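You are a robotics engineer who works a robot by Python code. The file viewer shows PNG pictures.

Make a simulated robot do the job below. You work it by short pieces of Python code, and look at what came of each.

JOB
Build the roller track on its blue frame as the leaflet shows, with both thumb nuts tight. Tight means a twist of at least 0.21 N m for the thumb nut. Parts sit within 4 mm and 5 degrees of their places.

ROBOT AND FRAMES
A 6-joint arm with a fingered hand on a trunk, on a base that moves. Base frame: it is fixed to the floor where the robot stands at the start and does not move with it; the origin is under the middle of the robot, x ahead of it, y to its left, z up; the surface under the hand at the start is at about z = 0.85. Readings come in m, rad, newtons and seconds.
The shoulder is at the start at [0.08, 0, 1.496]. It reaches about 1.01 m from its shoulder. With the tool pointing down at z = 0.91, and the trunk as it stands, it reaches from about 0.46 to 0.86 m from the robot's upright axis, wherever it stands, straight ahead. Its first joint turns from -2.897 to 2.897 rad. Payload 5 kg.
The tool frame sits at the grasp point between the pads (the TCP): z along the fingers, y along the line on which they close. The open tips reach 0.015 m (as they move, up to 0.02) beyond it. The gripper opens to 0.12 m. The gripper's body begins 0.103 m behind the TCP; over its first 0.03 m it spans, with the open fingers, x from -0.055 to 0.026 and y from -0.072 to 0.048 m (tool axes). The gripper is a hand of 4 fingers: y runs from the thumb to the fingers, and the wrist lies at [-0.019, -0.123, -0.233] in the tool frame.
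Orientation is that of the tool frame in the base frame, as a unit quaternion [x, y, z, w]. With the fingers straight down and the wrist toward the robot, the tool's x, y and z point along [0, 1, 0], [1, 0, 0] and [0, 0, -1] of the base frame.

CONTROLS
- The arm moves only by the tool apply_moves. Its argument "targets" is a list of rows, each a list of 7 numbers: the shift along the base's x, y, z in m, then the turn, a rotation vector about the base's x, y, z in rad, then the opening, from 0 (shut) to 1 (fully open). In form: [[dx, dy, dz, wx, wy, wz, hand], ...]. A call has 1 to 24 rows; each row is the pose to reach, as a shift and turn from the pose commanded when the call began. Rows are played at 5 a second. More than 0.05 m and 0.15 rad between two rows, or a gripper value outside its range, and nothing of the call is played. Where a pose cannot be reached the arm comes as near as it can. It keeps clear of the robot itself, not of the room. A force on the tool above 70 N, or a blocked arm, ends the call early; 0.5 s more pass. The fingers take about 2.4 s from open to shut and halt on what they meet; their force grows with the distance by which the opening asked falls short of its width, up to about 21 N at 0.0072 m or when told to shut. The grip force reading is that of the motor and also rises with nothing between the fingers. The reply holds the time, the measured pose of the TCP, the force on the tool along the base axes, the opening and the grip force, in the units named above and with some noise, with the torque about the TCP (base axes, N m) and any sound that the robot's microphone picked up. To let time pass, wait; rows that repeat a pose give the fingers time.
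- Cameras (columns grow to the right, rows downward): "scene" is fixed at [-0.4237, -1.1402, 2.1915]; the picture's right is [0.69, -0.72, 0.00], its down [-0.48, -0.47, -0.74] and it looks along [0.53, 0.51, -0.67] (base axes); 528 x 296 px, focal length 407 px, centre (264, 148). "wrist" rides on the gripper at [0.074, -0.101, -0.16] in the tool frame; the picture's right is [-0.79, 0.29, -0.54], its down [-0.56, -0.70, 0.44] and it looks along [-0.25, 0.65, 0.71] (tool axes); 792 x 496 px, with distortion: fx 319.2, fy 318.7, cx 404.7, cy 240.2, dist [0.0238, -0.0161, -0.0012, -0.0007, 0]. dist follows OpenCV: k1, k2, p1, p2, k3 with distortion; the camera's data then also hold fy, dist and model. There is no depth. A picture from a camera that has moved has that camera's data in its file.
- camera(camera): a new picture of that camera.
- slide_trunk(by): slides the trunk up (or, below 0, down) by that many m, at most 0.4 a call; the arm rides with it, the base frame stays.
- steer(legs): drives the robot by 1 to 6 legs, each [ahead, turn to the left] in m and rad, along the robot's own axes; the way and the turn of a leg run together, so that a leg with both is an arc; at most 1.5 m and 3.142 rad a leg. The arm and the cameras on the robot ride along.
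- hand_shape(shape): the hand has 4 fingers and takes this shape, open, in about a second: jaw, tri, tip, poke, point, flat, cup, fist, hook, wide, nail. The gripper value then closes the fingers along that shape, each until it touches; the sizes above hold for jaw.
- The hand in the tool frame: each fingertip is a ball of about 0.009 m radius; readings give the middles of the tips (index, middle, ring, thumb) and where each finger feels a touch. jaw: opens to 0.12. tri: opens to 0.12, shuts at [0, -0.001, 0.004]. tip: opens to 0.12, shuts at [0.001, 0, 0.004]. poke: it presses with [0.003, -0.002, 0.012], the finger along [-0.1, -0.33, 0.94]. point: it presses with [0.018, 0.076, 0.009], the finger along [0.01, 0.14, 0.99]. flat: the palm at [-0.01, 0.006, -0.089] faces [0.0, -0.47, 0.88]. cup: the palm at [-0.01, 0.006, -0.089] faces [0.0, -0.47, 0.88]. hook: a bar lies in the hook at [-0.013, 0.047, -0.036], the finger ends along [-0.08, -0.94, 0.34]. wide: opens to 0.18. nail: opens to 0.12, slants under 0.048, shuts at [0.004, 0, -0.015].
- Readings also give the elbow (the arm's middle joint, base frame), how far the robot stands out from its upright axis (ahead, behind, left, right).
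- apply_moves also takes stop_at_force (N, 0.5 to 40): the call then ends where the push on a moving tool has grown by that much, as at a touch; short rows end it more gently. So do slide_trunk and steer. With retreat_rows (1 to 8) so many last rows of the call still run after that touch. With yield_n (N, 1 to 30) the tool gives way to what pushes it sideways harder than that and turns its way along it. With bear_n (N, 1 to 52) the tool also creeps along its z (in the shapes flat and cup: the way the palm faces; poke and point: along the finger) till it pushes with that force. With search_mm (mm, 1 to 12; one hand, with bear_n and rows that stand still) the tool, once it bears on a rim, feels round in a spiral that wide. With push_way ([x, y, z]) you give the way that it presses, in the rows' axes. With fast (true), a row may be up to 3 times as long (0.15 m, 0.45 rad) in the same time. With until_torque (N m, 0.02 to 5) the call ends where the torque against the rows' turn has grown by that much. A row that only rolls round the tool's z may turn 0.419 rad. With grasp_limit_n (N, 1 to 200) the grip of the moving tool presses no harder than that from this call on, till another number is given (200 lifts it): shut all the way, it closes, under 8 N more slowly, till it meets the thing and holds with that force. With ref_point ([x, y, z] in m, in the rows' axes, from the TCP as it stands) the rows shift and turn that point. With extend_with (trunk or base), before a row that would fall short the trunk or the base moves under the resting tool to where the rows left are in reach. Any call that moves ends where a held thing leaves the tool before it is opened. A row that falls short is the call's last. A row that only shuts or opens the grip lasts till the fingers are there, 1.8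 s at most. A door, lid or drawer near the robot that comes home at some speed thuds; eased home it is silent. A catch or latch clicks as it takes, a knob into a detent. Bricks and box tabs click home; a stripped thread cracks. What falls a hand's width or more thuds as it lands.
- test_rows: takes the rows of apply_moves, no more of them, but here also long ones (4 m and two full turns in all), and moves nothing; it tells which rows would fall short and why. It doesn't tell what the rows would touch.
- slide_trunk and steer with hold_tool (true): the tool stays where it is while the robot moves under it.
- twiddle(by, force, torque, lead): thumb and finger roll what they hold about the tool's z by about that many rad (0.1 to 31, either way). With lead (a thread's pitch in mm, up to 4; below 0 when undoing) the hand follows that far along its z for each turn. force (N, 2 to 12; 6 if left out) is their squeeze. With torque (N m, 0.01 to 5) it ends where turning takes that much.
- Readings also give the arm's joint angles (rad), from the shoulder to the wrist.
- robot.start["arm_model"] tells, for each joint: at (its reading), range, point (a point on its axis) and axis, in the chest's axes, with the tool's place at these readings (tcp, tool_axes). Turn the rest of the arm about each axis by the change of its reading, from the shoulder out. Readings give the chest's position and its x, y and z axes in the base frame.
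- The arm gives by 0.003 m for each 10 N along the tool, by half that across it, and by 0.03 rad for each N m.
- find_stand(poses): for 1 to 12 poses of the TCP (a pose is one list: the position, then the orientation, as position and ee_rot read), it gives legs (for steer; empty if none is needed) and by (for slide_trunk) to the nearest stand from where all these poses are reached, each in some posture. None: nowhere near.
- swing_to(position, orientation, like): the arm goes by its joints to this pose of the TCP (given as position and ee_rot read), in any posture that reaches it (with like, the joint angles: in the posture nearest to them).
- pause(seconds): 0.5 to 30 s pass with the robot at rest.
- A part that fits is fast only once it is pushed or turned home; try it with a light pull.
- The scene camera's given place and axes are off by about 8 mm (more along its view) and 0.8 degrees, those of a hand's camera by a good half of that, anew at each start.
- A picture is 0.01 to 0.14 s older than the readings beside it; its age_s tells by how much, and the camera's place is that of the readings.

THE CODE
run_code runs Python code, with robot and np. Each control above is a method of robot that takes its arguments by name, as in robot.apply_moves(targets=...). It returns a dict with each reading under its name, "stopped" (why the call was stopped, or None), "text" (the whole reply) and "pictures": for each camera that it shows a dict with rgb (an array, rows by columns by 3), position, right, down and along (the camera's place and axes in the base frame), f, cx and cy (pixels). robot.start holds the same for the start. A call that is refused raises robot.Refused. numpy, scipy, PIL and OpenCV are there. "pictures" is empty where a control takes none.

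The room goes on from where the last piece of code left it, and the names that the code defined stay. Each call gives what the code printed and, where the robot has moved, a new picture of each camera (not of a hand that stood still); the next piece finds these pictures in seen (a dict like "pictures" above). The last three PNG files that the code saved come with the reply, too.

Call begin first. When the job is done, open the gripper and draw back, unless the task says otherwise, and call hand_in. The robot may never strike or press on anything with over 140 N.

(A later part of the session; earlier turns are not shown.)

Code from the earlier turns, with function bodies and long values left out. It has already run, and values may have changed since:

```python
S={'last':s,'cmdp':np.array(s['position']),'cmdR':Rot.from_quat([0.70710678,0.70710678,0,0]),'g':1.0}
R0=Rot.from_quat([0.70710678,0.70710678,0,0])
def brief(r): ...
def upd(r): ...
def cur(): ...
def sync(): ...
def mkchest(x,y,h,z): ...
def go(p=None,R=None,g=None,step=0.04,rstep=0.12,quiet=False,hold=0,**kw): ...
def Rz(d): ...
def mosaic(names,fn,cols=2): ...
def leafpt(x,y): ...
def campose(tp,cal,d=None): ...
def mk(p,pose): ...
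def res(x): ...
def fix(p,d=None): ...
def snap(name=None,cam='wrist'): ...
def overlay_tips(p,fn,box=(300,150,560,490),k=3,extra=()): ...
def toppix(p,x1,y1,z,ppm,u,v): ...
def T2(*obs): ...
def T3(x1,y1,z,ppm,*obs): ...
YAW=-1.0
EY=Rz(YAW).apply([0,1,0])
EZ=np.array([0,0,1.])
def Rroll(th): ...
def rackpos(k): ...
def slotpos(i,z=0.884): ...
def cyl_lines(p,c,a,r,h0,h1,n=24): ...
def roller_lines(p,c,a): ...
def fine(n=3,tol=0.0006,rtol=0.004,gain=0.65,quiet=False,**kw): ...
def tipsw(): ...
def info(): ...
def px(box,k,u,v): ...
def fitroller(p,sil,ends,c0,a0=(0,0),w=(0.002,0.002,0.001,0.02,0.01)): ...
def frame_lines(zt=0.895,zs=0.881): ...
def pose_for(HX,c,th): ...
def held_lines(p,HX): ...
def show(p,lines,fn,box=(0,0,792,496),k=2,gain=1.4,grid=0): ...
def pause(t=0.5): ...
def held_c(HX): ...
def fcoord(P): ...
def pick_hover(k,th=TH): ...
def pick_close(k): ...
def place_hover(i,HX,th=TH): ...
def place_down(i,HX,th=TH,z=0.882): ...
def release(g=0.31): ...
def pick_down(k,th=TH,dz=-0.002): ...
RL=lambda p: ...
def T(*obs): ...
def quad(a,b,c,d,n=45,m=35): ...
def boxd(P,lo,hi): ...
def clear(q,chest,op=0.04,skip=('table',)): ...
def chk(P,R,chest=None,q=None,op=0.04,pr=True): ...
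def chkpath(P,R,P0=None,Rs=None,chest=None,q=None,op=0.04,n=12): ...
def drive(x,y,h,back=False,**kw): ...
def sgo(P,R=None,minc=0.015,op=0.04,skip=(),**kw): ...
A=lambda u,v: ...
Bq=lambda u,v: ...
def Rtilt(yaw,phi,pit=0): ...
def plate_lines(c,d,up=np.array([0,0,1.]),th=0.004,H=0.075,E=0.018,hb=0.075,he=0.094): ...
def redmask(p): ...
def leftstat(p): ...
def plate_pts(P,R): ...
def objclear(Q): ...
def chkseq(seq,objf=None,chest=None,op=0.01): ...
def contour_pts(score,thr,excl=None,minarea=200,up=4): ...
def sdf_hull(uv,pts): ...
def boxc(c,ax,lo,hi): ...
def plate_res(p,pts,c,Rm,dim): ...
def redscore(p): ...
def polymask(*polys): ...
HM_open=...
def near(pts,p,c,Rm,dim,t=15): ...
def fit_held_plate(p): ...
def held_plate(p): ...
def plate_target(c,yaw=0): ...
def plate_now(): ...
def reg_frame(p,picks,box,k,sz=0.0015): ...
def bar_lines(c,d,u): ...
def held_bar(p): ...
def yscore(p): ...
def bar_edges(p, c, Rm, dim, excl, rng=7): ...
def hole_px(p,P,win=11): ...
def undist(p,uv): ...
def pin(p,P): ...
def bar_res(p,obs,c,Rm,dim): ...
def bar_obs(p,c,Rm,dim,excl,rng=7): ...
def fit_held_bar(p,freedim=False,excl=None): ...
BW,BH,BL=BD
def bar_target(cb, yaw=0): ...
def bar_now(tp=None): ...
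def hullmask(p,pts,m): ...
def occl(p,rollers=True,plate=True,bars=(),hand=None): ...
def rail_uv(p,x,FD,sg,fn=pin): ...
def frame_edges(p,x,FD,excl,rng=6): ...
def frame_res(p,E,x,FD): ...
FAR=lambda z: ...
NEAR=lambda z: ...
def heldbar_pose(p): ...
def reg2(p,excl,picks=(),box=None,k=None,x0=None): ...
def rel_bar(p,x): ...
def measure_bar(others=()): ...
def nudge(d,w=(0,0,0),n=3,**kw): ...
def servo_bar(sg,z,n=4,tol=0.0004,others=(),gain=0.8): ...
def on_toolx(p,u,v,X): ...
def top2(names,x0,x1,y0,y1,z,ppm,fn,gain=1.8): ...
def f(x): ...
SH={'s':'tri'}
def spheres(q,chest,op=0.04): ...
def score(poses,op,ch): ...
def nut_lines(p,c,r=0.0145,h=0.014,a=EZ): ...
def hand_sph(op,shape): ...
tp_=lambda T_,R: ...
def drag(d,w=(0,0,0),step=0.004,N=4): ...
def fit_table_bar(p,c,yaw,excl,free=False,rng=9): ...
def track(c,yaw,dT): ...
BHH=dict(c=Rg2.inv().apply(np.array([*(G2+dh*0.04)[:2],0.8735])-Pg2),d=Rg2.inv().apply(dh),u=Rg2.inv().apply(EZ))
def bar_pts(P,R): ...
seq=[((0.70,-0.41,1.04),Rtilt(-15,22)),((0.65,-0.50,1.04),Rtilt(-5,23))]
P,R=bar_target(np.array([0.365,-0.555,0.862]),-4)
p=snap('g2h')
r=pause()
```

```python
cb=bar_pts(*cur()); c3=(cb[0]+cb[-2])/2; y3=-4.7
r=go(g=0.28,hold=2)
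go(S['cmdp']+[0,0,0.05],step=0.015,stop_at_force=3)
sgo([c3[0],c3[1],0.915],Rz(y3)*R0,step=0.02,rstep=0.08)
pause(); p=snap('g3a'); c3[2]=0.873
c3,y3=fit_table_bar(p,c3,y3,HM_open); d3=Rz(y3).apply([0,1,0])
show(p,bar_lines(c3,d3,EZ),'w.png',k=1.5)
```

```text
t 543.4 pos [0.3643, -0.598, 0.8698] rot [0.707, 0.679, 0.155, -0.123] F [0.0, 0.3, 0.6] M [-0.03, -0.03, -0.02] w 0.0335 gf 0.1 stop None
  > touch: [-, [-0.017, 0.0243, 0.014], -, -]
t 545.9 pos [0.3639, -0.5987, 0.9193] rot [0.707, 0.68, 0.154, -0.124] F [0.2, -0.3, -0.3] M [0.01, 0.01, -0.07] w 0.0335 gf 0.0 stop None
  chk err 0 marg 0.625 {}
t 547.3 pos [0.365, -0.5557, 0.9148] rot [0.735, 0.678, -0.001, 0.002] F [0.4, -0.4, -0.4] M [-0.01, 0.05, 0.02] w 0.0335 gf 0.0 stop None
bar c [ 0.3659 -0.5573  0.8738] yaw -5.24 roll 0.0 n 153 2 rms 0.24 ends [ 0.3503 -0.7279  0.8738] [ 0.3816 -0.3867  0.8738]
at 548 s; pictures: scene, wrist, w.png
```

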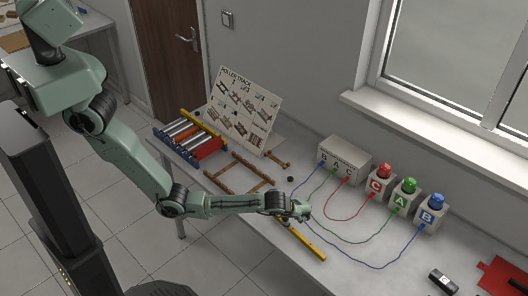

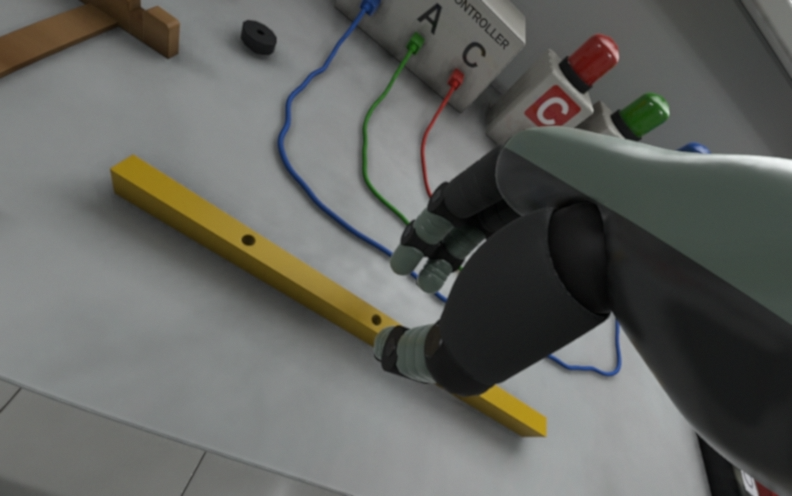

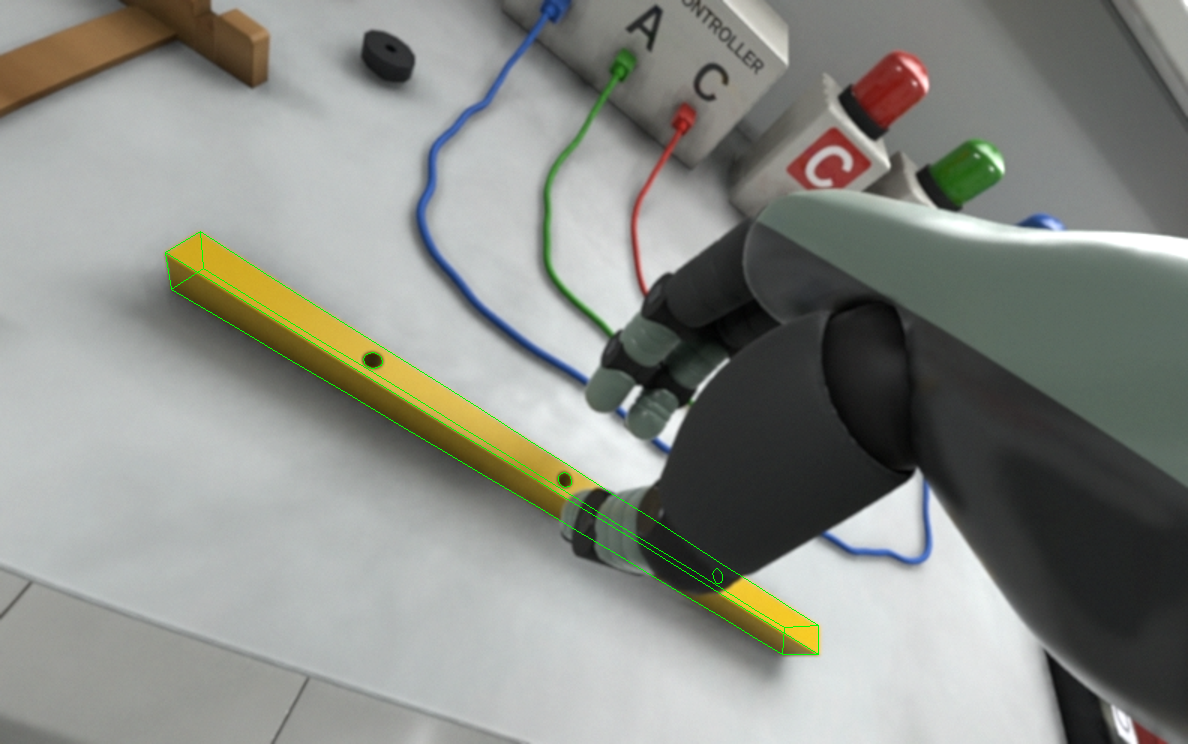

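```python
Rg=Rz(y3)*R0
Pg=np.array([c3[0],c3[1],0.870])+Rg.apply([0,0.002,0])
go(Pg,Rg,step=0.012,stop_at_force=3); fine(2); print(tipsw())
r=go(g=0.0,hold=3,grasp_limit_n=7)
r=go(g=0.0,hold=2,grasp_limit_n=20)
pause(); sync(); t,Rt=cur()
BHH.update(c=Rt.inv().apply(c3-t),d=Rt.inv().apply(d3),u=Rt.inv().apply(EZ)); print(BHH)
r=go(S['cmdp']+[0,0,0.03],step=0.008,stop_at_force=6); r=pause(); brief(r); print(r['mean force'],r['fingertips'])
p=snap('g3b'); fit_held_bar(p); show(p,held_bar(p),'w.png',k=1.5)
```

```text
t 550.0 pos [0.3684, -0.558, 0.87] rot [0.738, 0.675, 0.002, 0.001] F [0.2, 0.2, -0.3] M [0.01, -0.02, -0.01] w 0.0335 gf 0.1 stop None
fine [ 0.3681 -0.5583  0.87  ] err [ 0.0002 -0.0008  0.    ] [-0.0069  0.0046 -0.0076]
[[ 0.3955 -0.5499  0.8646]
 [ 0.3927 -0.5734  0.8647]
 [ 0.3574 -0.5906  0.9354]
 [ 0.3412 -0.5549  0.8664]]
t 553.4 pos [0.368, -0.5582, 0.8702] rot [0.741, 0.672, -0.004, 0.001] F [-0.6, -1.1, 0.0] M [0.01, -0.02, 0.0] w 0.0085 gf 6.9 stop None
  > touch: [[0.0115, 0.0057, 0.0045], [-0.0102, 0.0046, 0.0055], -, [0.0002, -0.0091, 0.0043]]
t 554.2 pos [0.3681, -0.5583, 0.8698] rot [0.741, 0.671, -0.004, 0.001] F [-0.3, -0.8, 0.1] M [-0.06, -0.02, 0.03] w 0.0091 gf 19.2 stop None
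  > touch: [[0.0112, 0.0063, 0.004], [-0.0107, 0.0058, 0.0041], -, [0.0008, -0.0088, 0.004]]
{'c': array([ 0.0008, -0.0023, -0.004 ]), 'd': array([ 0.9999, -0.0076, -0.0072]), 'u': array([-0.0073, -0.0039, -1.    ])}
t 556.3 pos [0.3674, -0.5563, 0.9] rot [0.741, 0.671, -0.004, 0.001] F [-0.4, 0.2, -1.6] M [-0.02, -0.04, -0.03] w 0.0089 gf 19.9 stop None
  > touch: [[0.0118, 0.0061, 0.0045], [-0.011, 0.0063, 0.0053], -, [0.0003, -0.0091, 0.0034]]
t 556.8 pos [0.3674, -0.5562, 0.8996] rot [0.741, 0.672, -0.003, 0.001] F [-1.1, -0.2, -1.1] M [-0.02, 0.02, 0.04] w 0.0089 gf 19.9 stop None
[-0.31, 0.1, -0.91] [[0.0109, 0.0122, 0.0035], [-0.0116, 0.0123, 0.0052], [-0.033, -0.0054, -0.078], [-0.0008, -0.0164, 0.003]]
bar {'c': array([ 0.0017, -0.0014, -0.0043]), 'd': array([ 0.9995,  0.0242, -0.0217]), 'u': array([-0.022 ,  0.0138, -0.9997])} n 193 2 rms 0.19 sd [0.0002 0.0002 0.0001 0.0016 0.007  0.001 ] [0.0144 0.0237 0.1713]
at 557 s; pictures: scene, wrist, w.png
```

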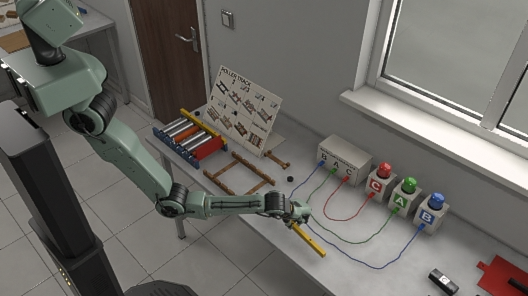

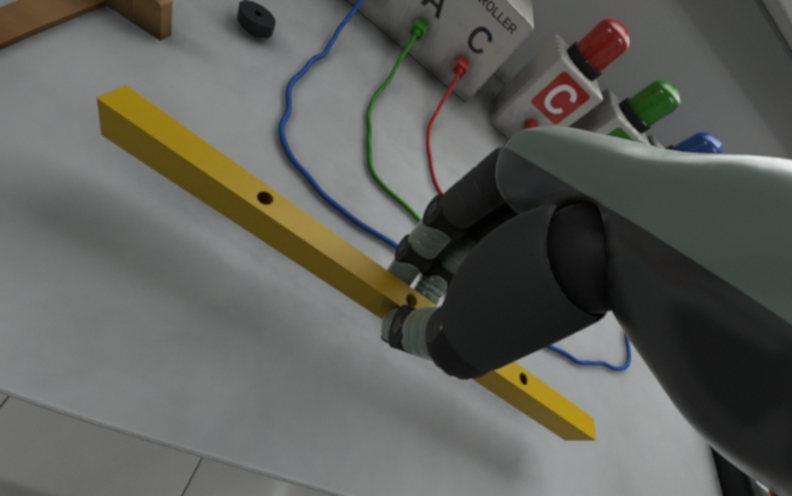

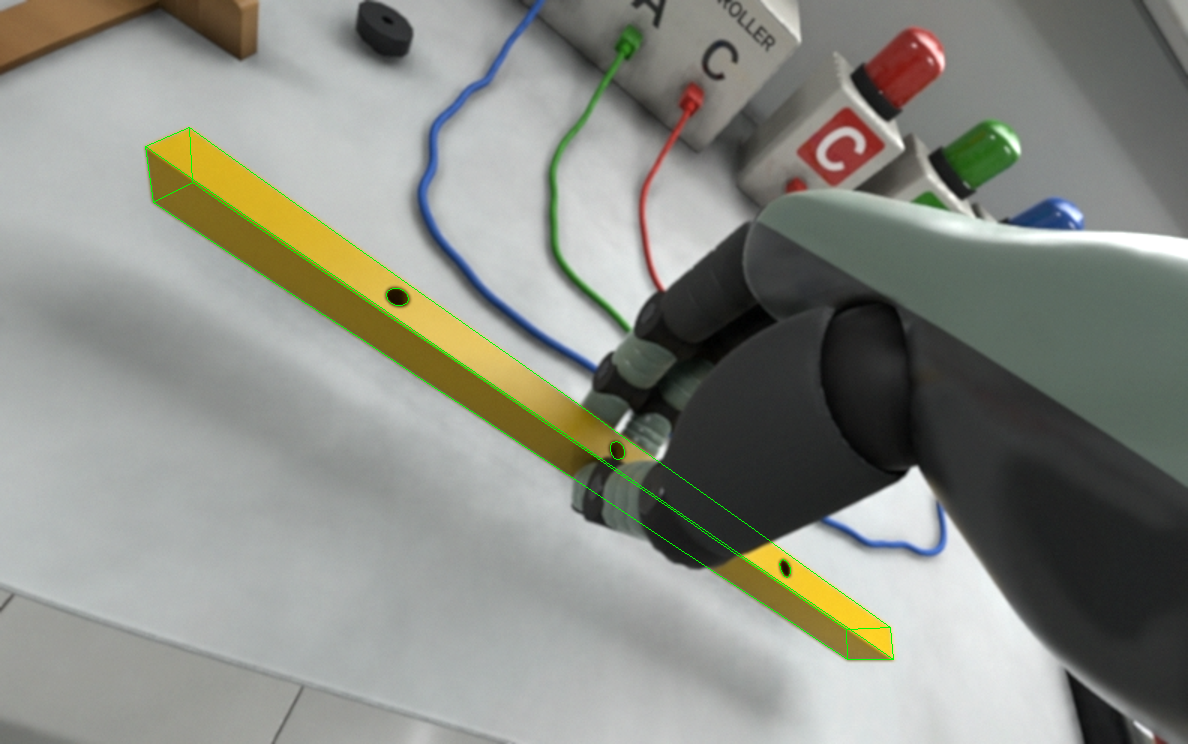

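```python
P1,R1=bar_target(NEAR(0.985)); P2,_=bar_target(NEAR(0.894))
Pu=np.array([0.36,-0.55,P1[2]]); Pm=np.array([0.345,-0.2,P1[2]])
for bx in (-0.1748,-0.24,-0.28):
    print(bx); ch=mkchest(bx,-0.171,0.02,1.496)
    q=None
    for P,R in ((Pu,S['cmdR']),(Pm,R1),(P1,R1),(P2,R1)): q,*_=chk(P,R,ch,q,0.015)
```

```text
-0.1748
[ 0.36  -0.55   1.004] q [ 0.88  0.37  0.    1.63  0.42 -1.51 -0.68] err 0.0 marg 0.499 {}
[ 0.345 -0.2    1.004] q [ 0.17 -0.07  0.    2.21  0.08 -1.48 -0.14] err 0.0 marg 0.359 {}
[0.336 0.156 1.004] q [-0.77  0.2   0.    1.88 -0.46 -1.59  0.65] err 0.0 marg 0.42 {'frame': (0.059, 'ttip')}
[0.336 0.156 0.913] q [-0.77  0.14  0.    1.68 -0.47 -1.36  0.77] err 0.0 marg 0.65 {'frame': (-0.011, 'fing'), 'table': (0.061, 'fing')}
-0.24
[ 0.36  -0.55   1.004] q [ 0.79  0.48  0.    1.45  0.38 -1.41 -0.63] err 0.0 marg 0.592 {}
[ 0.345 -0.2    1.004] q [ 0.14  0.08  0.    2.03  0.06 -1.46 -0.12] err 0.0 marg 0.531 {}
[0.336 0.156 1.004] q [-0.68  0.31  0.    1.72 -0.42 -1.51  0.6 ] err 0.0 marg 0.5 {'frame': (0.059, 'ttip')}
[0.336 0.156 0.913] q [-0.68  0.26  0.    1.52 -0.44 -1.28  0.7 ] err 0.0 marg 0.728 {'frame': (-0.011, 'fing'), 'table': (0.061, 'fing')}
-0.28
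[ 0.36  -0.55   1.004] q [ 0.74  0.56  0.    1.33  0.36 -1.35 -0.61] err 0.0 marg 0.659 {}
[ 0.345 -0.2    1.004] q [ 0.13  0.17  0.    1.92  0.05 -1.43 -0.11] err 0.0 marg 0.576 {}
[0.336 0.156 1.004] q [-0.63  0.38  0.    1.61 -0.39 -1.45  0.57] err 0.0 marg 0.554 {'frame': (0.059, 'ttip')}
[0.336 0.156 0.913] q [-0.63  0.34  0.    1.4  -0.42 -1.22  0.67] err 0.0 marg 0.782 {'frame': (-0.011, 'fing'), 'table': (0.061, 'fing')}
at 557 s; pictures: none, as the robot has not moved
```

```python
seq=[(Pu,S['cmdR']),(Pm,R1),(P1,R1)]
chkseq(seq,bar_pts,op=0.015)
for P,R in seq:
    go(P,R,step=0.03,rstep=0.05); assert S['ok']
pause(); OTH=[(FAR(0.8946+BH),Rz(YAW).as_matrix())]
p,x,o=measure_bar(OTH); show(p,held_bar(p)+frame_lines(),'w.png',k=1.5)
```

```text
path to [ 0.36  -0.55   1.004] q [ 0.88  0.37  0.    1.63  0.42 -1.51 -0.68] err 0 marg 0.494 {'table': (0.047, 'fing')}
   obj {'table': 0.038}
path to [ 0.345 -0.2    1.004] q [ 0.16 -0.07  0.    2.21  0.08 -1.48 -0.14] err 0 marg 0.355 {}
   obj {'stop': 0.037}
path to [0.336 0.156 1.004] q [-0.78  0.2   0.    1.88 -0.46 -1.59  0.65] err 0 marg 0.343 {'frame': (0.059, 'ttip'), 'stop': (0.037, 'ftip')}
   obj {'stop': 0.03}
t 558.1 pos [0.36, -0.5473, 1.0033] rot [0.74, 0.673, -0.004, 0.0] F [0.1, -0.4, -1.8] M [-0.01, 0.01, -0.04] w 0.0089 gf 20.3 stop None
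  > touch: [[0.0106, 0.0065, 0.0034], [-0.0107, 0.0058, 0.0051], -, [0.0005, -0.009, 0.0031]]
t 561.1 pos [0.3446, -0.1969, 1.0044] rot [0.704, 0.71, -0.003, 0.011] F [-0.8, -0.4, -0.9] M [-0.03, -0.02, -0.02] w 0.0089 gf 19.5 stop None
  > touch: [[0.0104, 0.0058, 0.0033], [-0.0116, 0.0052, 0.005], -, [0.0002, -0.0091, 0.0032]]
 DEV [-0.0004  0.0031 -0.    ] [0.0021 0.0026 0.0019]
t 564.1 pos [0.3336, 0.1584, 1.0058] rot [0.704, 0.71, -0.003, 0.011] F [0.9, -0.3, -1.2] M [0.02, 0.01, 0.0] w 0.0087 gf 19.9 stop None
  > touch: [[0.0118, 0.0061, 0.0042], [-0.0112, 0.0058, 0.0052], -, [-0.0002, -0.009, 0.0029]]
 DEV [-0.0024  0.0022  0.0014] [0.0021 0.0026 0.0019]
frame [0.0001 0.0005 0.0003 0.    ] sd [0.0001 0.0001 0.0003 0.0006] {-1: 127, 1: 23} rms 0.31
rel holes [[-0.0915, 0.0977, 0.987], [-0.0892, 0.0017, 0.9859], [-0.0868, -0.0943, 0.9848]] lean 0.023
at 565 s; pictures: scene, wrist, w.png
```

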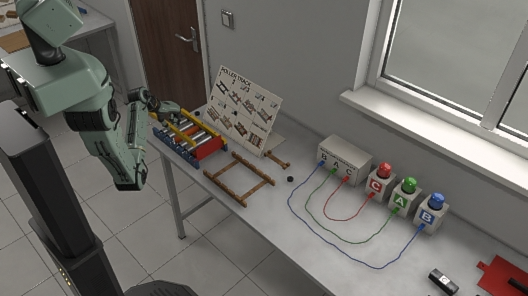

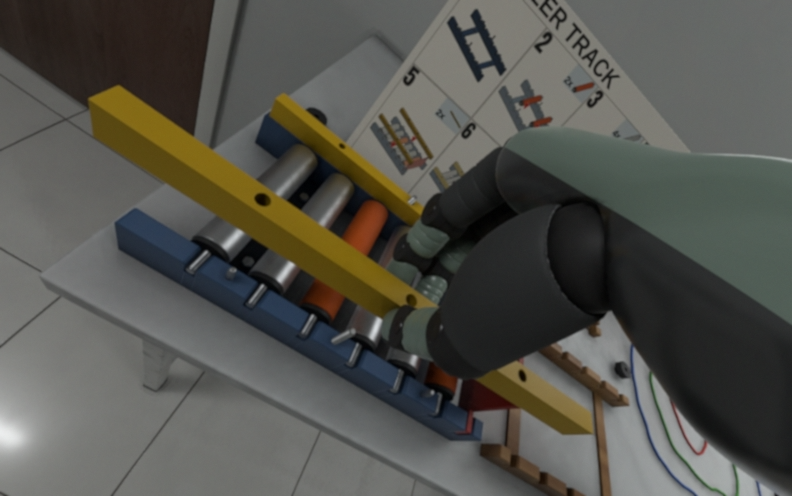

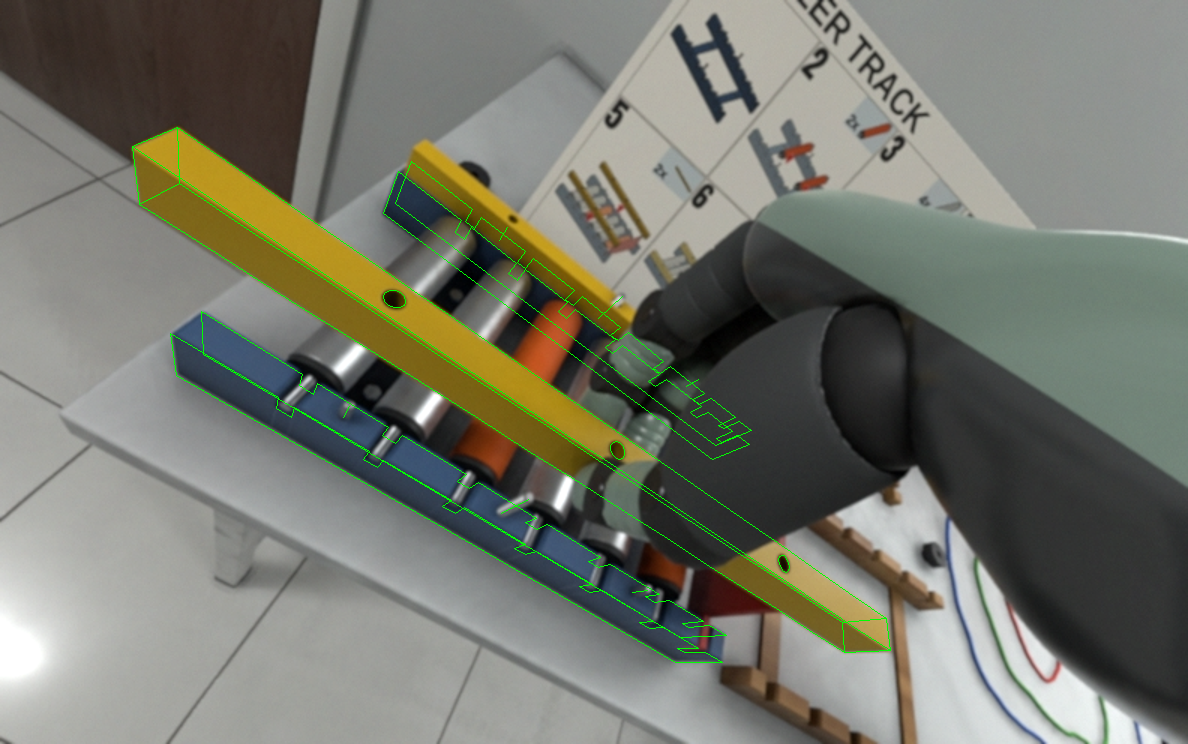

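```python
p,x,o=servo_bar(-1,0.962,n=3,tol=0.0008,others=OTH)
print('----')
p,x,o=servo_bar(-1,0.942,n=1,tol=0.0006,others=OTH)
print('----')
p,x,o=servo_bar(-1,0.933,n=4,others=OTH)
brief(S['last']); show(p,held_bar(p)+frame_lines(),'w.png',k=1.5)
```

```text
frame [ 0.0001  0.0005  0.0003 -0.    ] sd [0.0001 0.0001 0.0003 0.0006] {-1: 127, 1: 23} rms 0.31
rel holes [[-0.0916, 0.0976, 0.987], [-0.0892, 0.0017, 0.9859], [-0.0868, -0.0943, 0.9848]] lean 0.023
frame [ 0.0009  0.0004 -0.0001 -0.0012] sd [0.0001 0.0001 0.0002 0.0006] {-1: 127, 1: 23} rms 0.34
rel holes [[-0.0862, 0.0972, 0.9605], [-0.0861, 0.0012, 0.9603], [-0.086, -0.0948, 0.96]] lean 0.01
frame [ 0.      0.0001 -0.0003 -0.0014] sd [0.0001 0.0001 0.0002 0.0006] {-1: 126, 1: 23} rms 0.32
rel holes [[-0.0851, 0.0964, 0.9633], [-0.0851, 0.0004, 0.9632], [-0.0852, -0.0956, 0.9631]] lean 0.001
frame [ 0.      0.0002 -0.0004  0.0005] sd [0.0001 0.0001 0.0002 0.0006] {-1: 127, 1: 23} rms 0.31
rel holes [[-0.0859, 0.0958, 0.9617], [-0.0859, -0.0002, 0.9616], [-0.0859, -0.0962, 0.9615]] lean 0.0
----
frame [ 0.      0.0002 -0.0005  0.0005] sd [0.0001 0.0001 0.0002 0.0006] {-1: 127, 1: 23} rms 0.31
rel holes [[-0.0859, 0.0958, 0.9618], [-0.0859, -0.0002, 0.9616], [-0.0858, -0.0962, 0.9615]] lean -0.001
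frame [-0.0001 -0.0009  0.0005 -0.0005] sd [0.0001 0.0001 0.0002 0.0006] {-1: 124, 1: 22} rms 0.39
rel holes [[-0.0869, 0.0951, 0.9422], [-0.0869, -0.0009, 0.9421], [-0.087, -0.0969, 0.9421]] lean 0.003
----
frame [-0.0001 -0.0008  0.0005 -0.0006] sd [0.0001 0.0001 0.0002 0.0006] {-1: 126, 1: 22} rms 0.37
rel holes [[-0.0869, 0.0951, 0.9422], [-0.087, -0.0009, 0.9422], [-0.0871, -0.0969, 0.9422]] lean 0.006
frame [0.0004 0.0005 0.0002 0.0004] sd [0.0001 0.0001 0.0002 0.0006] {-1: 126, 1: 23} rms 0.37
rel holes [[-0.0859, 0.0959, 0.9317], [-0.0867, -0.0001, 0.932], [-0.0875, -0.0961, 0.9324]] lean 0.002
frame [ 0.0006  0.0007  0.0003 -0.0003] sd [0.0001 0.0001 0.0002 0.0006] {-1: 126, 1: 23} rms 0.36
rel holes [[-0.0858, 0.0957, 0.933], [-0.0857, -0.0003, 0.9328], [-0.0857, -0.0963, 0.9326]] lean -0.006
frame [-0.0002  0.0003  0.0001 -0.0011] sd [0.0001 0.0001 0.0002 0.0006] {-1: 127, 1: 23} rms 0.32
rel holes [[-0.0857, 0.0972, 0.9329], [-0.0857, 0.0012, 0.9333], [-0.0857, -0.0948, 0.9338]] lean 0.002
frame [0.0006 0.0009 0.0005 0.0004] sd [0.0001 0.0001 0.0002 0.0006] {-1: 125, 1: 23} rms 0.38
rel holes [[-0.0865, 0.0953, 0.935], [-0.0868, -0.0007, 0.9341], [-0.0871, -0.0967, 0.9333]] lean 0.001
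t 572.5 pos [0.3356, 0.1557, 0.9541] rot [0.708, 0.705, 0.008, 0.025] F [-0.3, 0.6, -1.7] M [-0.03, -0.03, -0.01] w 0.0084 gf 19.7 stop None
at 573 s; pictures: scene, wrist, w.png
```

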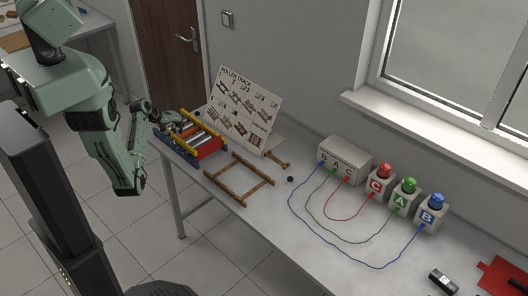

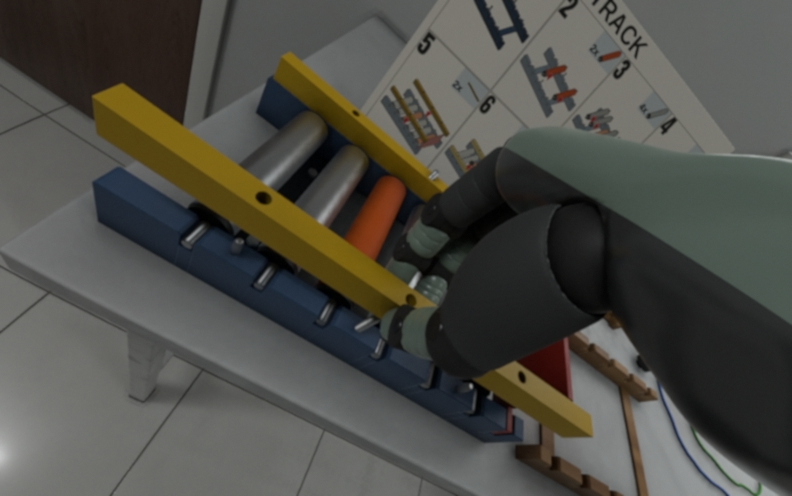

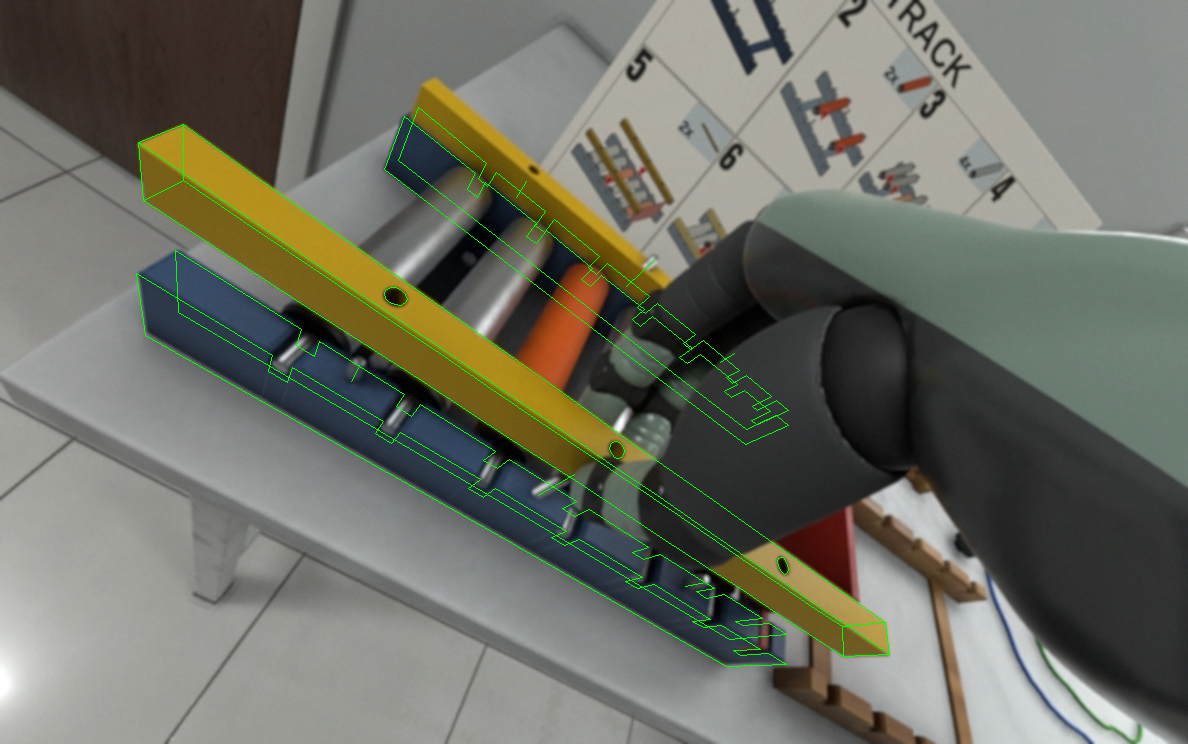

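```python
sync()
r=go(S['cmdp']+[0.0003,0.0005,-0.017],step=0.002,stop_at_force=3.5)
r=pause(); print(r['mean force'])
p,x,o=measure_bar(OTH); show(p,held_bar(p)+frame_lines(),'w.png',k=1.5)
```

```text
t 574.7 pos [0.3351, 0.1576, 0.9355] rot [0.708, 0.705, 0.008, 0.025] F [-0.2, -0.1, -0.1] M [-0.03, 0.01, 0.0] w 0.0078 gf 19.9 stop None
  > touch: [[0.012, 0.0053, 0.0041], [-0.0113, 0.0056, 0.0051], -, [0.0006, -0.0094, 0.0039]]
[-0.35, -0.36, -0.95]
frame [-0.0001 -0.0005 -0.0003  0.0001] sd [0.0001 0.0001 0.0003 0.0007] {-1: 109, 1: 22} rms 0.46
rel holes [[-0.0855, 0.0969, 0.9175], [-0.0874, 0.0009, 0.916], [-0.0893, -0.095, 0.9145]] lean 0.018
at 575 s; pictures: scene, wrist, w.png
```

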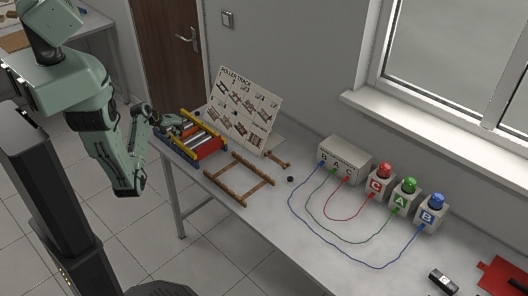

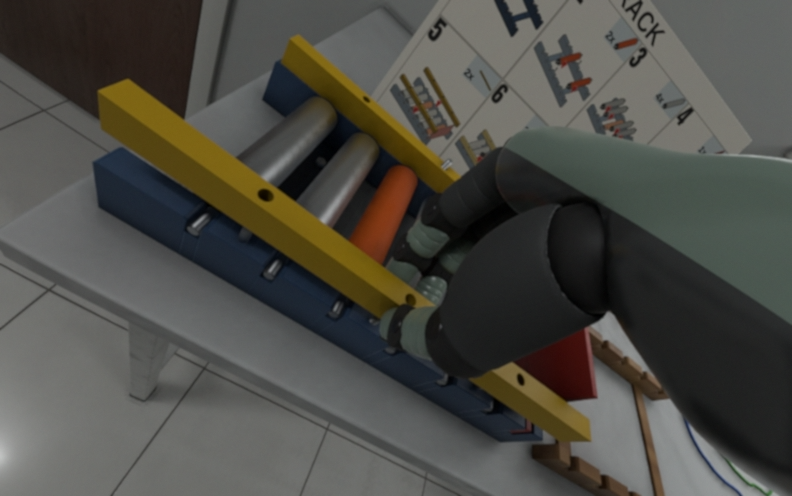

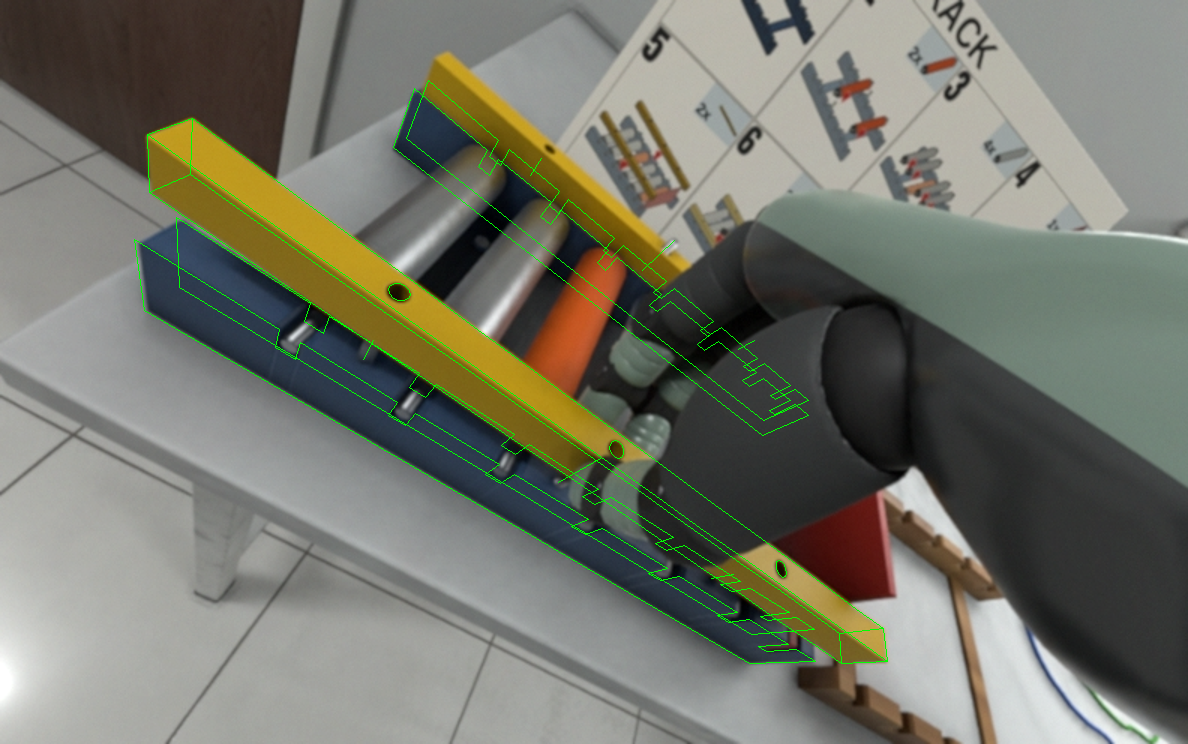

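```python
p,x,o=servo_bar(-1,0.915,n=2,tol=0.0009,others=OTH,gain=0.5)
r=pause(); brief(r); print(r['mean force']); show(p,held_bar(p)+frame_lines(),'w.png',k=1.5)
```

```text
frame [-0.0001 -0.0005 -0.0003  0.0001] sd [0.0001 0.0001 0.0003 0.0007] {-1: 107, 1: 22} rms 0.48
rel holes [[-0.0855, 0.0969, 0.9175], [-0.0874, 0.001, 0.916], [-0.0894, -0.095, 0.9145]] lean 0.018
frame [ 0.0003 -0.0002  0.0014 -0.0003] sd [0.0001 0.0001 0.0002 0.0007] {-1: 106, 1: 22} rms 0.45
rel holes [[-0.0877, 0.0963, 0.9155], [-0.0865, 0.0003, 0.9152], [-0.0854, -0.0957, 0.9149]] lean 0.005
frame [-0.0009 -0.0002  0.0009 -0.002 ] sd [0.0001 0.0001 0.0002 0.0007] {-1: 99, 1: 22} rms 0.46
rel holes [[-0.0874, 0.0957, 0.915], [-0.0872, -0.0003, 0.9147], [-0.0869, -0.0963, 0.9144]] lean 0.008
t 577.4 pos [0.3347, 0.1558, 0.9337] rot [0.703, 0.71, 0.008, 0.036] F [0.8, 0.3, -1.7] M [0.01, -0.01, 0.02] w 0.0078 gf 20.4 stop None
[0.32, 0.39, -1.23]
at 577 s; pictures: scene, wrist, w.png
```

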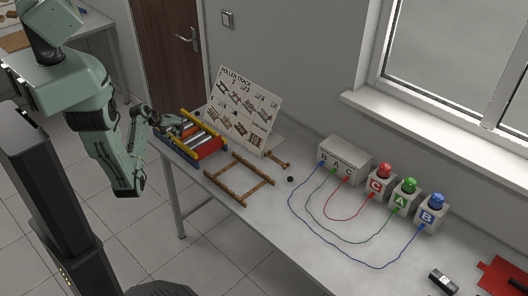

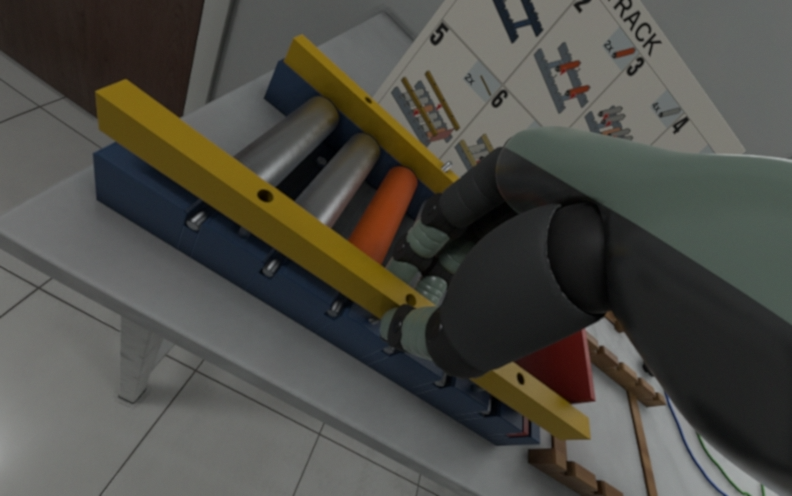

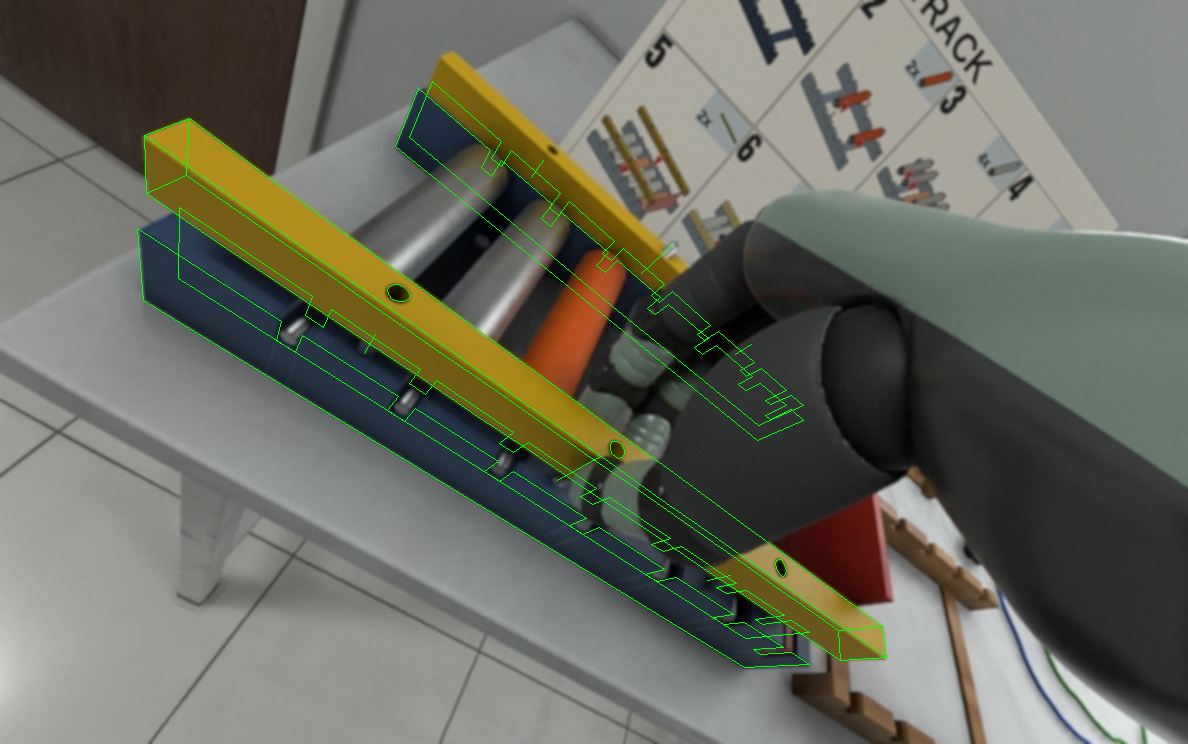

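```python
sync()
r=go(S['cmdp']+[0.0003,0.0,-0.024],step=0.002,stop_at_force=5)
r=pause(); brief(r); print(r['mean force'])
p,x,o=measure_bar(OTH); show(p,held_bar(p)+frame_lines(),'w.png',k=1.5)
```

```text
STOP stopped in row 13: the force on the tool changed by as much as was asked; the commanded pose now lies on the row's line, as far along as the tool got []
t 580.5 pos [0.3357, 0.1575, 0.9156] rot [0.704, 0.709, 0.008, 0.036] F [1.0, -0.2, 0.6] M [0.0, 0.01, 0.0] w 0.0078 gf 19.8 stop stopped in row 13: the force on the tool changed by as much as was asked; the commanded pose now lies on the row's line, as far along as the tool got
  > touch: [[0.012, 0.0065, 0.0047], [-0.0114, 0.0061, 0.0053], -, [0.0013, -0.0092, 0.0048]]
t 581.0 pos [0.3358, 0.1576, 0.9156] rot [0.704, 0.709, 0.008, 0.036] F [-0.1, -0.8, 1.0] M [-0.02, 0.01, -0.01] w 0.0078 gf 19.9 stop None
[-0.09, -0.03, 0.89]
frame [-0.0001  0.0011  0.0004 -0.0005] sd [0.0001 0.0001 0.0003 0.0008] {-1: 97, 1: 22} rms 0.34
rel holes [[-0.0863, 0.0968, 0.8955], [-0.0865, 0.0008, 0.896], [-0.0868, -0.0952, 0.8964]] lean 0.036
at 581 s; pictures: scene, wrist, w.png
```

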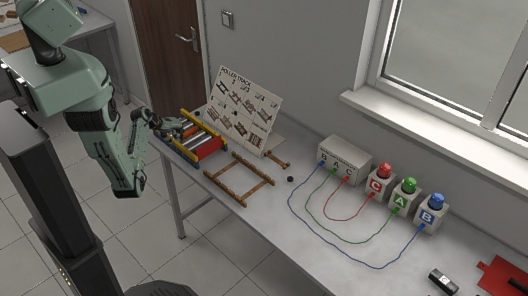

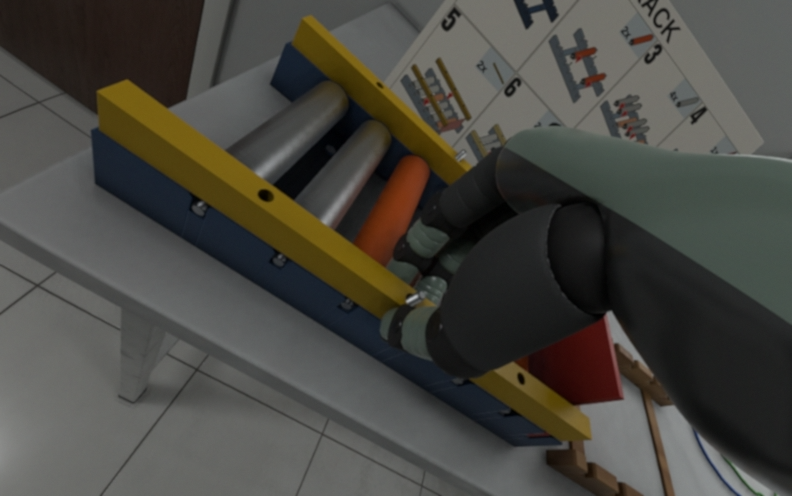

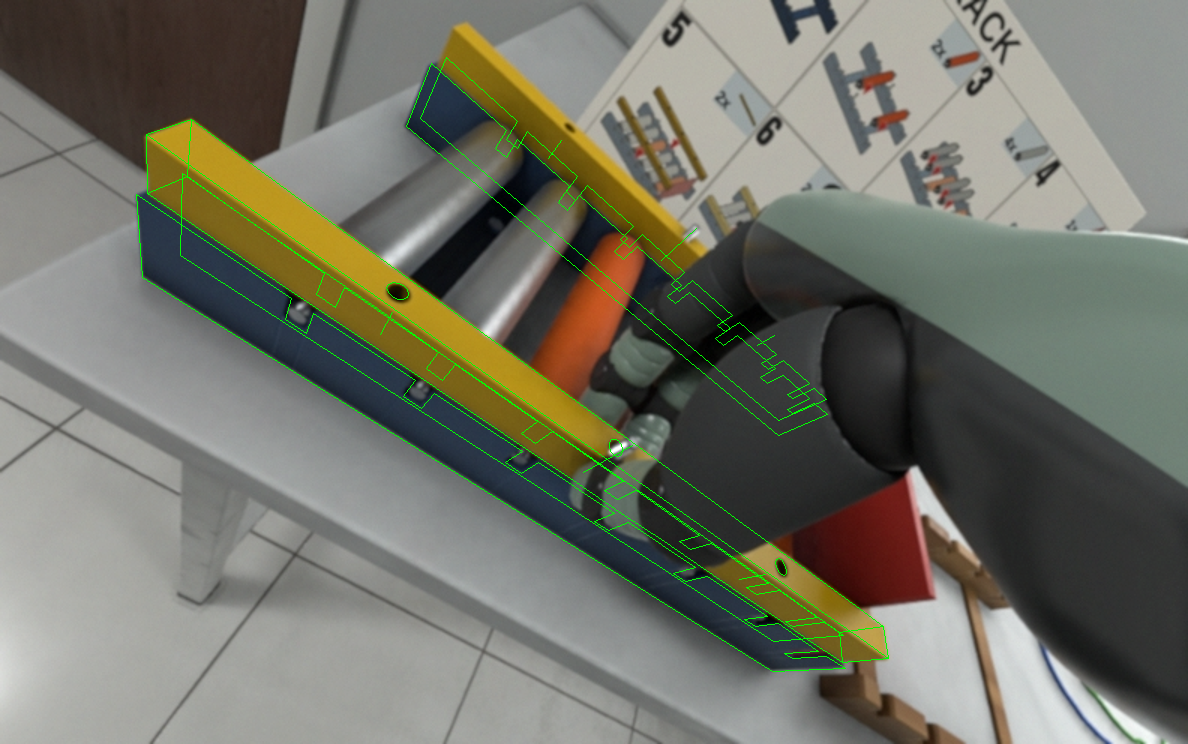

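```python
r=go(g=0.2,hold=2)
go(S['cmdp']+[0,0,0.04],step=0.01,stop_at_force=3)
sgo([0.325,0.13,0.99],Rz(-1)*R0,step=0.02)
pause(); p=snap('b2done')
x,E0=reg2(p,occl(p,bars=[(FAR(0.8946+BH),Rz(YAW).as_matrix()),(NEAR(0.8946+BH),Rz(YAW).as_matrix())],hand=HM_open))
show(p,bar_lines(NEAR(0.8946+BH)+x[:3],EY,EZ)+bar_lines(FAR(0.8946+BH)+x[:3],EY,EZ),'w.png',box=(60,40,660,496),k=2)
```

```text
t 582.6 pos [0.3358, 0.1576, 0.9151] rot [0.703, 0.71, 0.008, 0.036] F [0.2, -0.6, -0.2] M [0.01, -0.04, 0.03] w 0.0241 gf 0.1 stop None
t 584.6 pos [0.3361, 0.1565, 0.9555] rot [0.703, 0.71, 0.008, 0.04] F [-0.2, 0.0, 0.1] M [0.0, -0.02, 0.01] w 0.0237 gf 0.0 stop None
  chk err 0.0001 marg 0.431 {'frame': (0.016, 'ttip')}
t 585.5 pos [0.3249, 0.1276, 0.9905] rot [0.714, 0.7, 0.001, 0.004] F [-0.3, -0.1, 0.1] M [0.01, -0.02, -0.02] w 0.0237 gf 0.0 stop None
frame [ 0.0002  0.0006  0.0001 -0.0011] sd [0.0001 0.0002 0.0004 0.0008] {-1: 100, 1: 22} rms 0.33
at 586 s; pictures: scene, wrist, w.png
```

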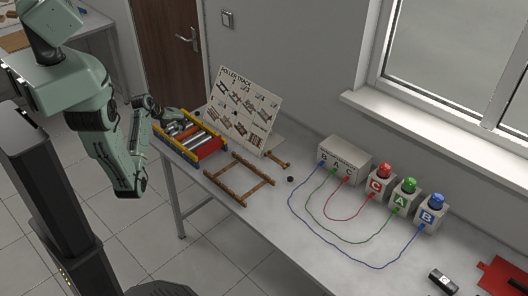

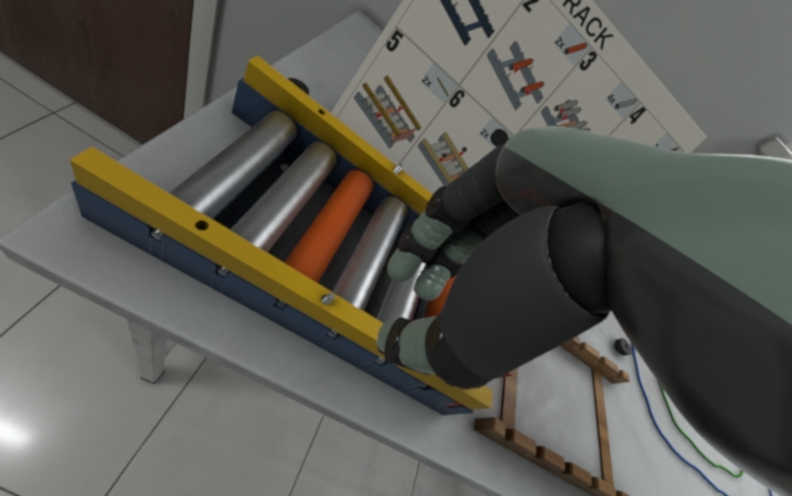

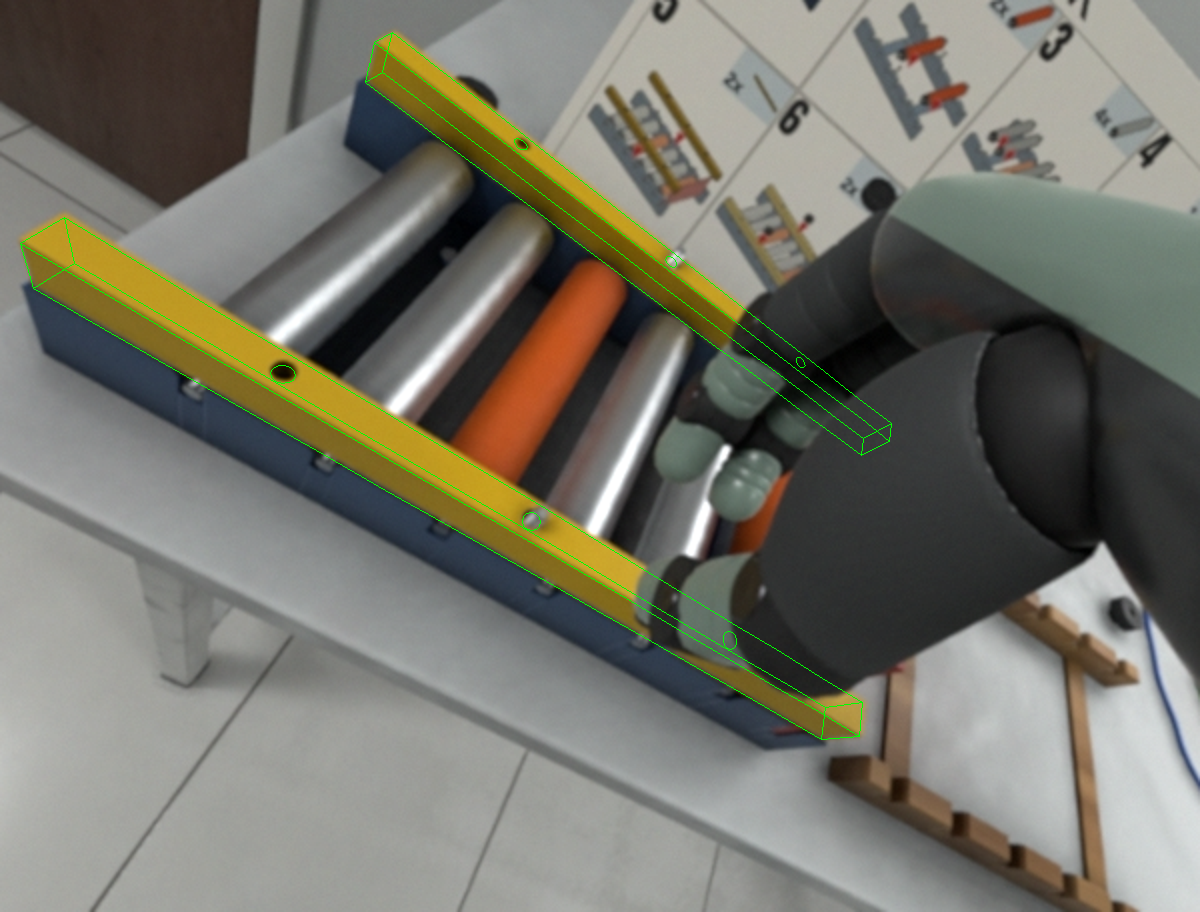

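```python
sgo([0.34,0.10,1.03],step=0.03)
sgo([0.48,-0.30,1.02],Rz(-10)*R0,step=0.04)
r=upd(robot.hand_shape(shape='tip')); SH['s']='tip'; S['g']=1.0; print(r['text']); sync()
r=go(g=0.36,hold=2); print(r['fingertips'])
sgo([0.55,-0.385,0.92],Rz(-10)*R0,step=0.03)
pause(); p=snap('n2a')
show(p,nut_lines(p,[0.568,-0.366,0.857],h=0.011),'w.png',box=(200,150,520,420),k=4,grid=20)
```

```text
chk err 0 marg 0.352 {}
t 586.9 pos [0.3393, 0.0985, 1.0325] rot [0.712, 0.702, 0.0, 0.002] F [0.9, -0.6, -0.4] M [-0.03, -0.01, 0.0] w 0.0237 gf 0.0 stop None
  chk err 0 marg 0.369 {}
t 589.6 pos [0.4802, -0.303, 1.0227] rot [0.766, 0.643, 0.0, 0.003] F [-0.6, 0.0, 0.2] M [-0.03, -0.02, 0.04] w 0.0237 gf 0.0 stop None
 DEV [ 0.0002 -0.003   0.0027] [-0.0046 -0.0039  0.0004]
clock: 590.5
position: [0.4805, -0.3033, 1.0225]
ee_rot: [0.766, 0.643, 0.0, 0.004]
contact_force: [-1.0, -0.7, -0.3]
moment: [0.0, 0.05, -0.02]
width: 0.113
grip_force: 0.1
shape: tip
fingertips: [[0.0011, 0.0666, 0.0037], [-0.0123, -0.005, -0.0529], [-0.0333, -0.0084, -0.0659], [0.0001, -0.0682, 0.0032]]
joint angles: [0.305, 0.293, 0.0, 1.81, 0.063, -1.452, -0.096]
elbow: [0.0554, -0.2102, 1.1172]
trunk travel left (down, up): [-0.774, 0.066]
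robot x, y, heading: [-0.1745, -0.1689, 0.025]
stands out: [0.73, 0.296, 0.338, 0.338]
chest position: [-0.1732, -0.1705, 1.4954]
chest axes: [[0.9998, 0.0202, -0.0001], [-0.0202, 0.9998, 0.0002], [0.0001, -0.0002, 1.0]]
t 592.9 pos [0.4804, -0.3032, 1.0225] rot [0.766, 0.643, 0.0, 0.004] F [-0.2, -0.3, -0.2] M [-0.02, -0.01, 0.01] w 0.0445 gf 0.1 stop None
[[-0.0004, 0.0305, 0.0044], [-0.0122, -0.0036, -0.0548], [-0.0329, -0.0078, -0.0654], [-0.0001, -0.0316, 0.0029]]
  chk err 0 marg 0.587 {}
t 594.4 pos [0.5511, -0.3823, 0.9201] rot [0.767, 0.642, 0.0, -0.003] F [-0.1, -0.7, 0.2] M [-0.04, 0.0, 0.0] w 0.0451 gf 0.0 stop None
at 595 s; pictures: scene, wrist, w.png
```

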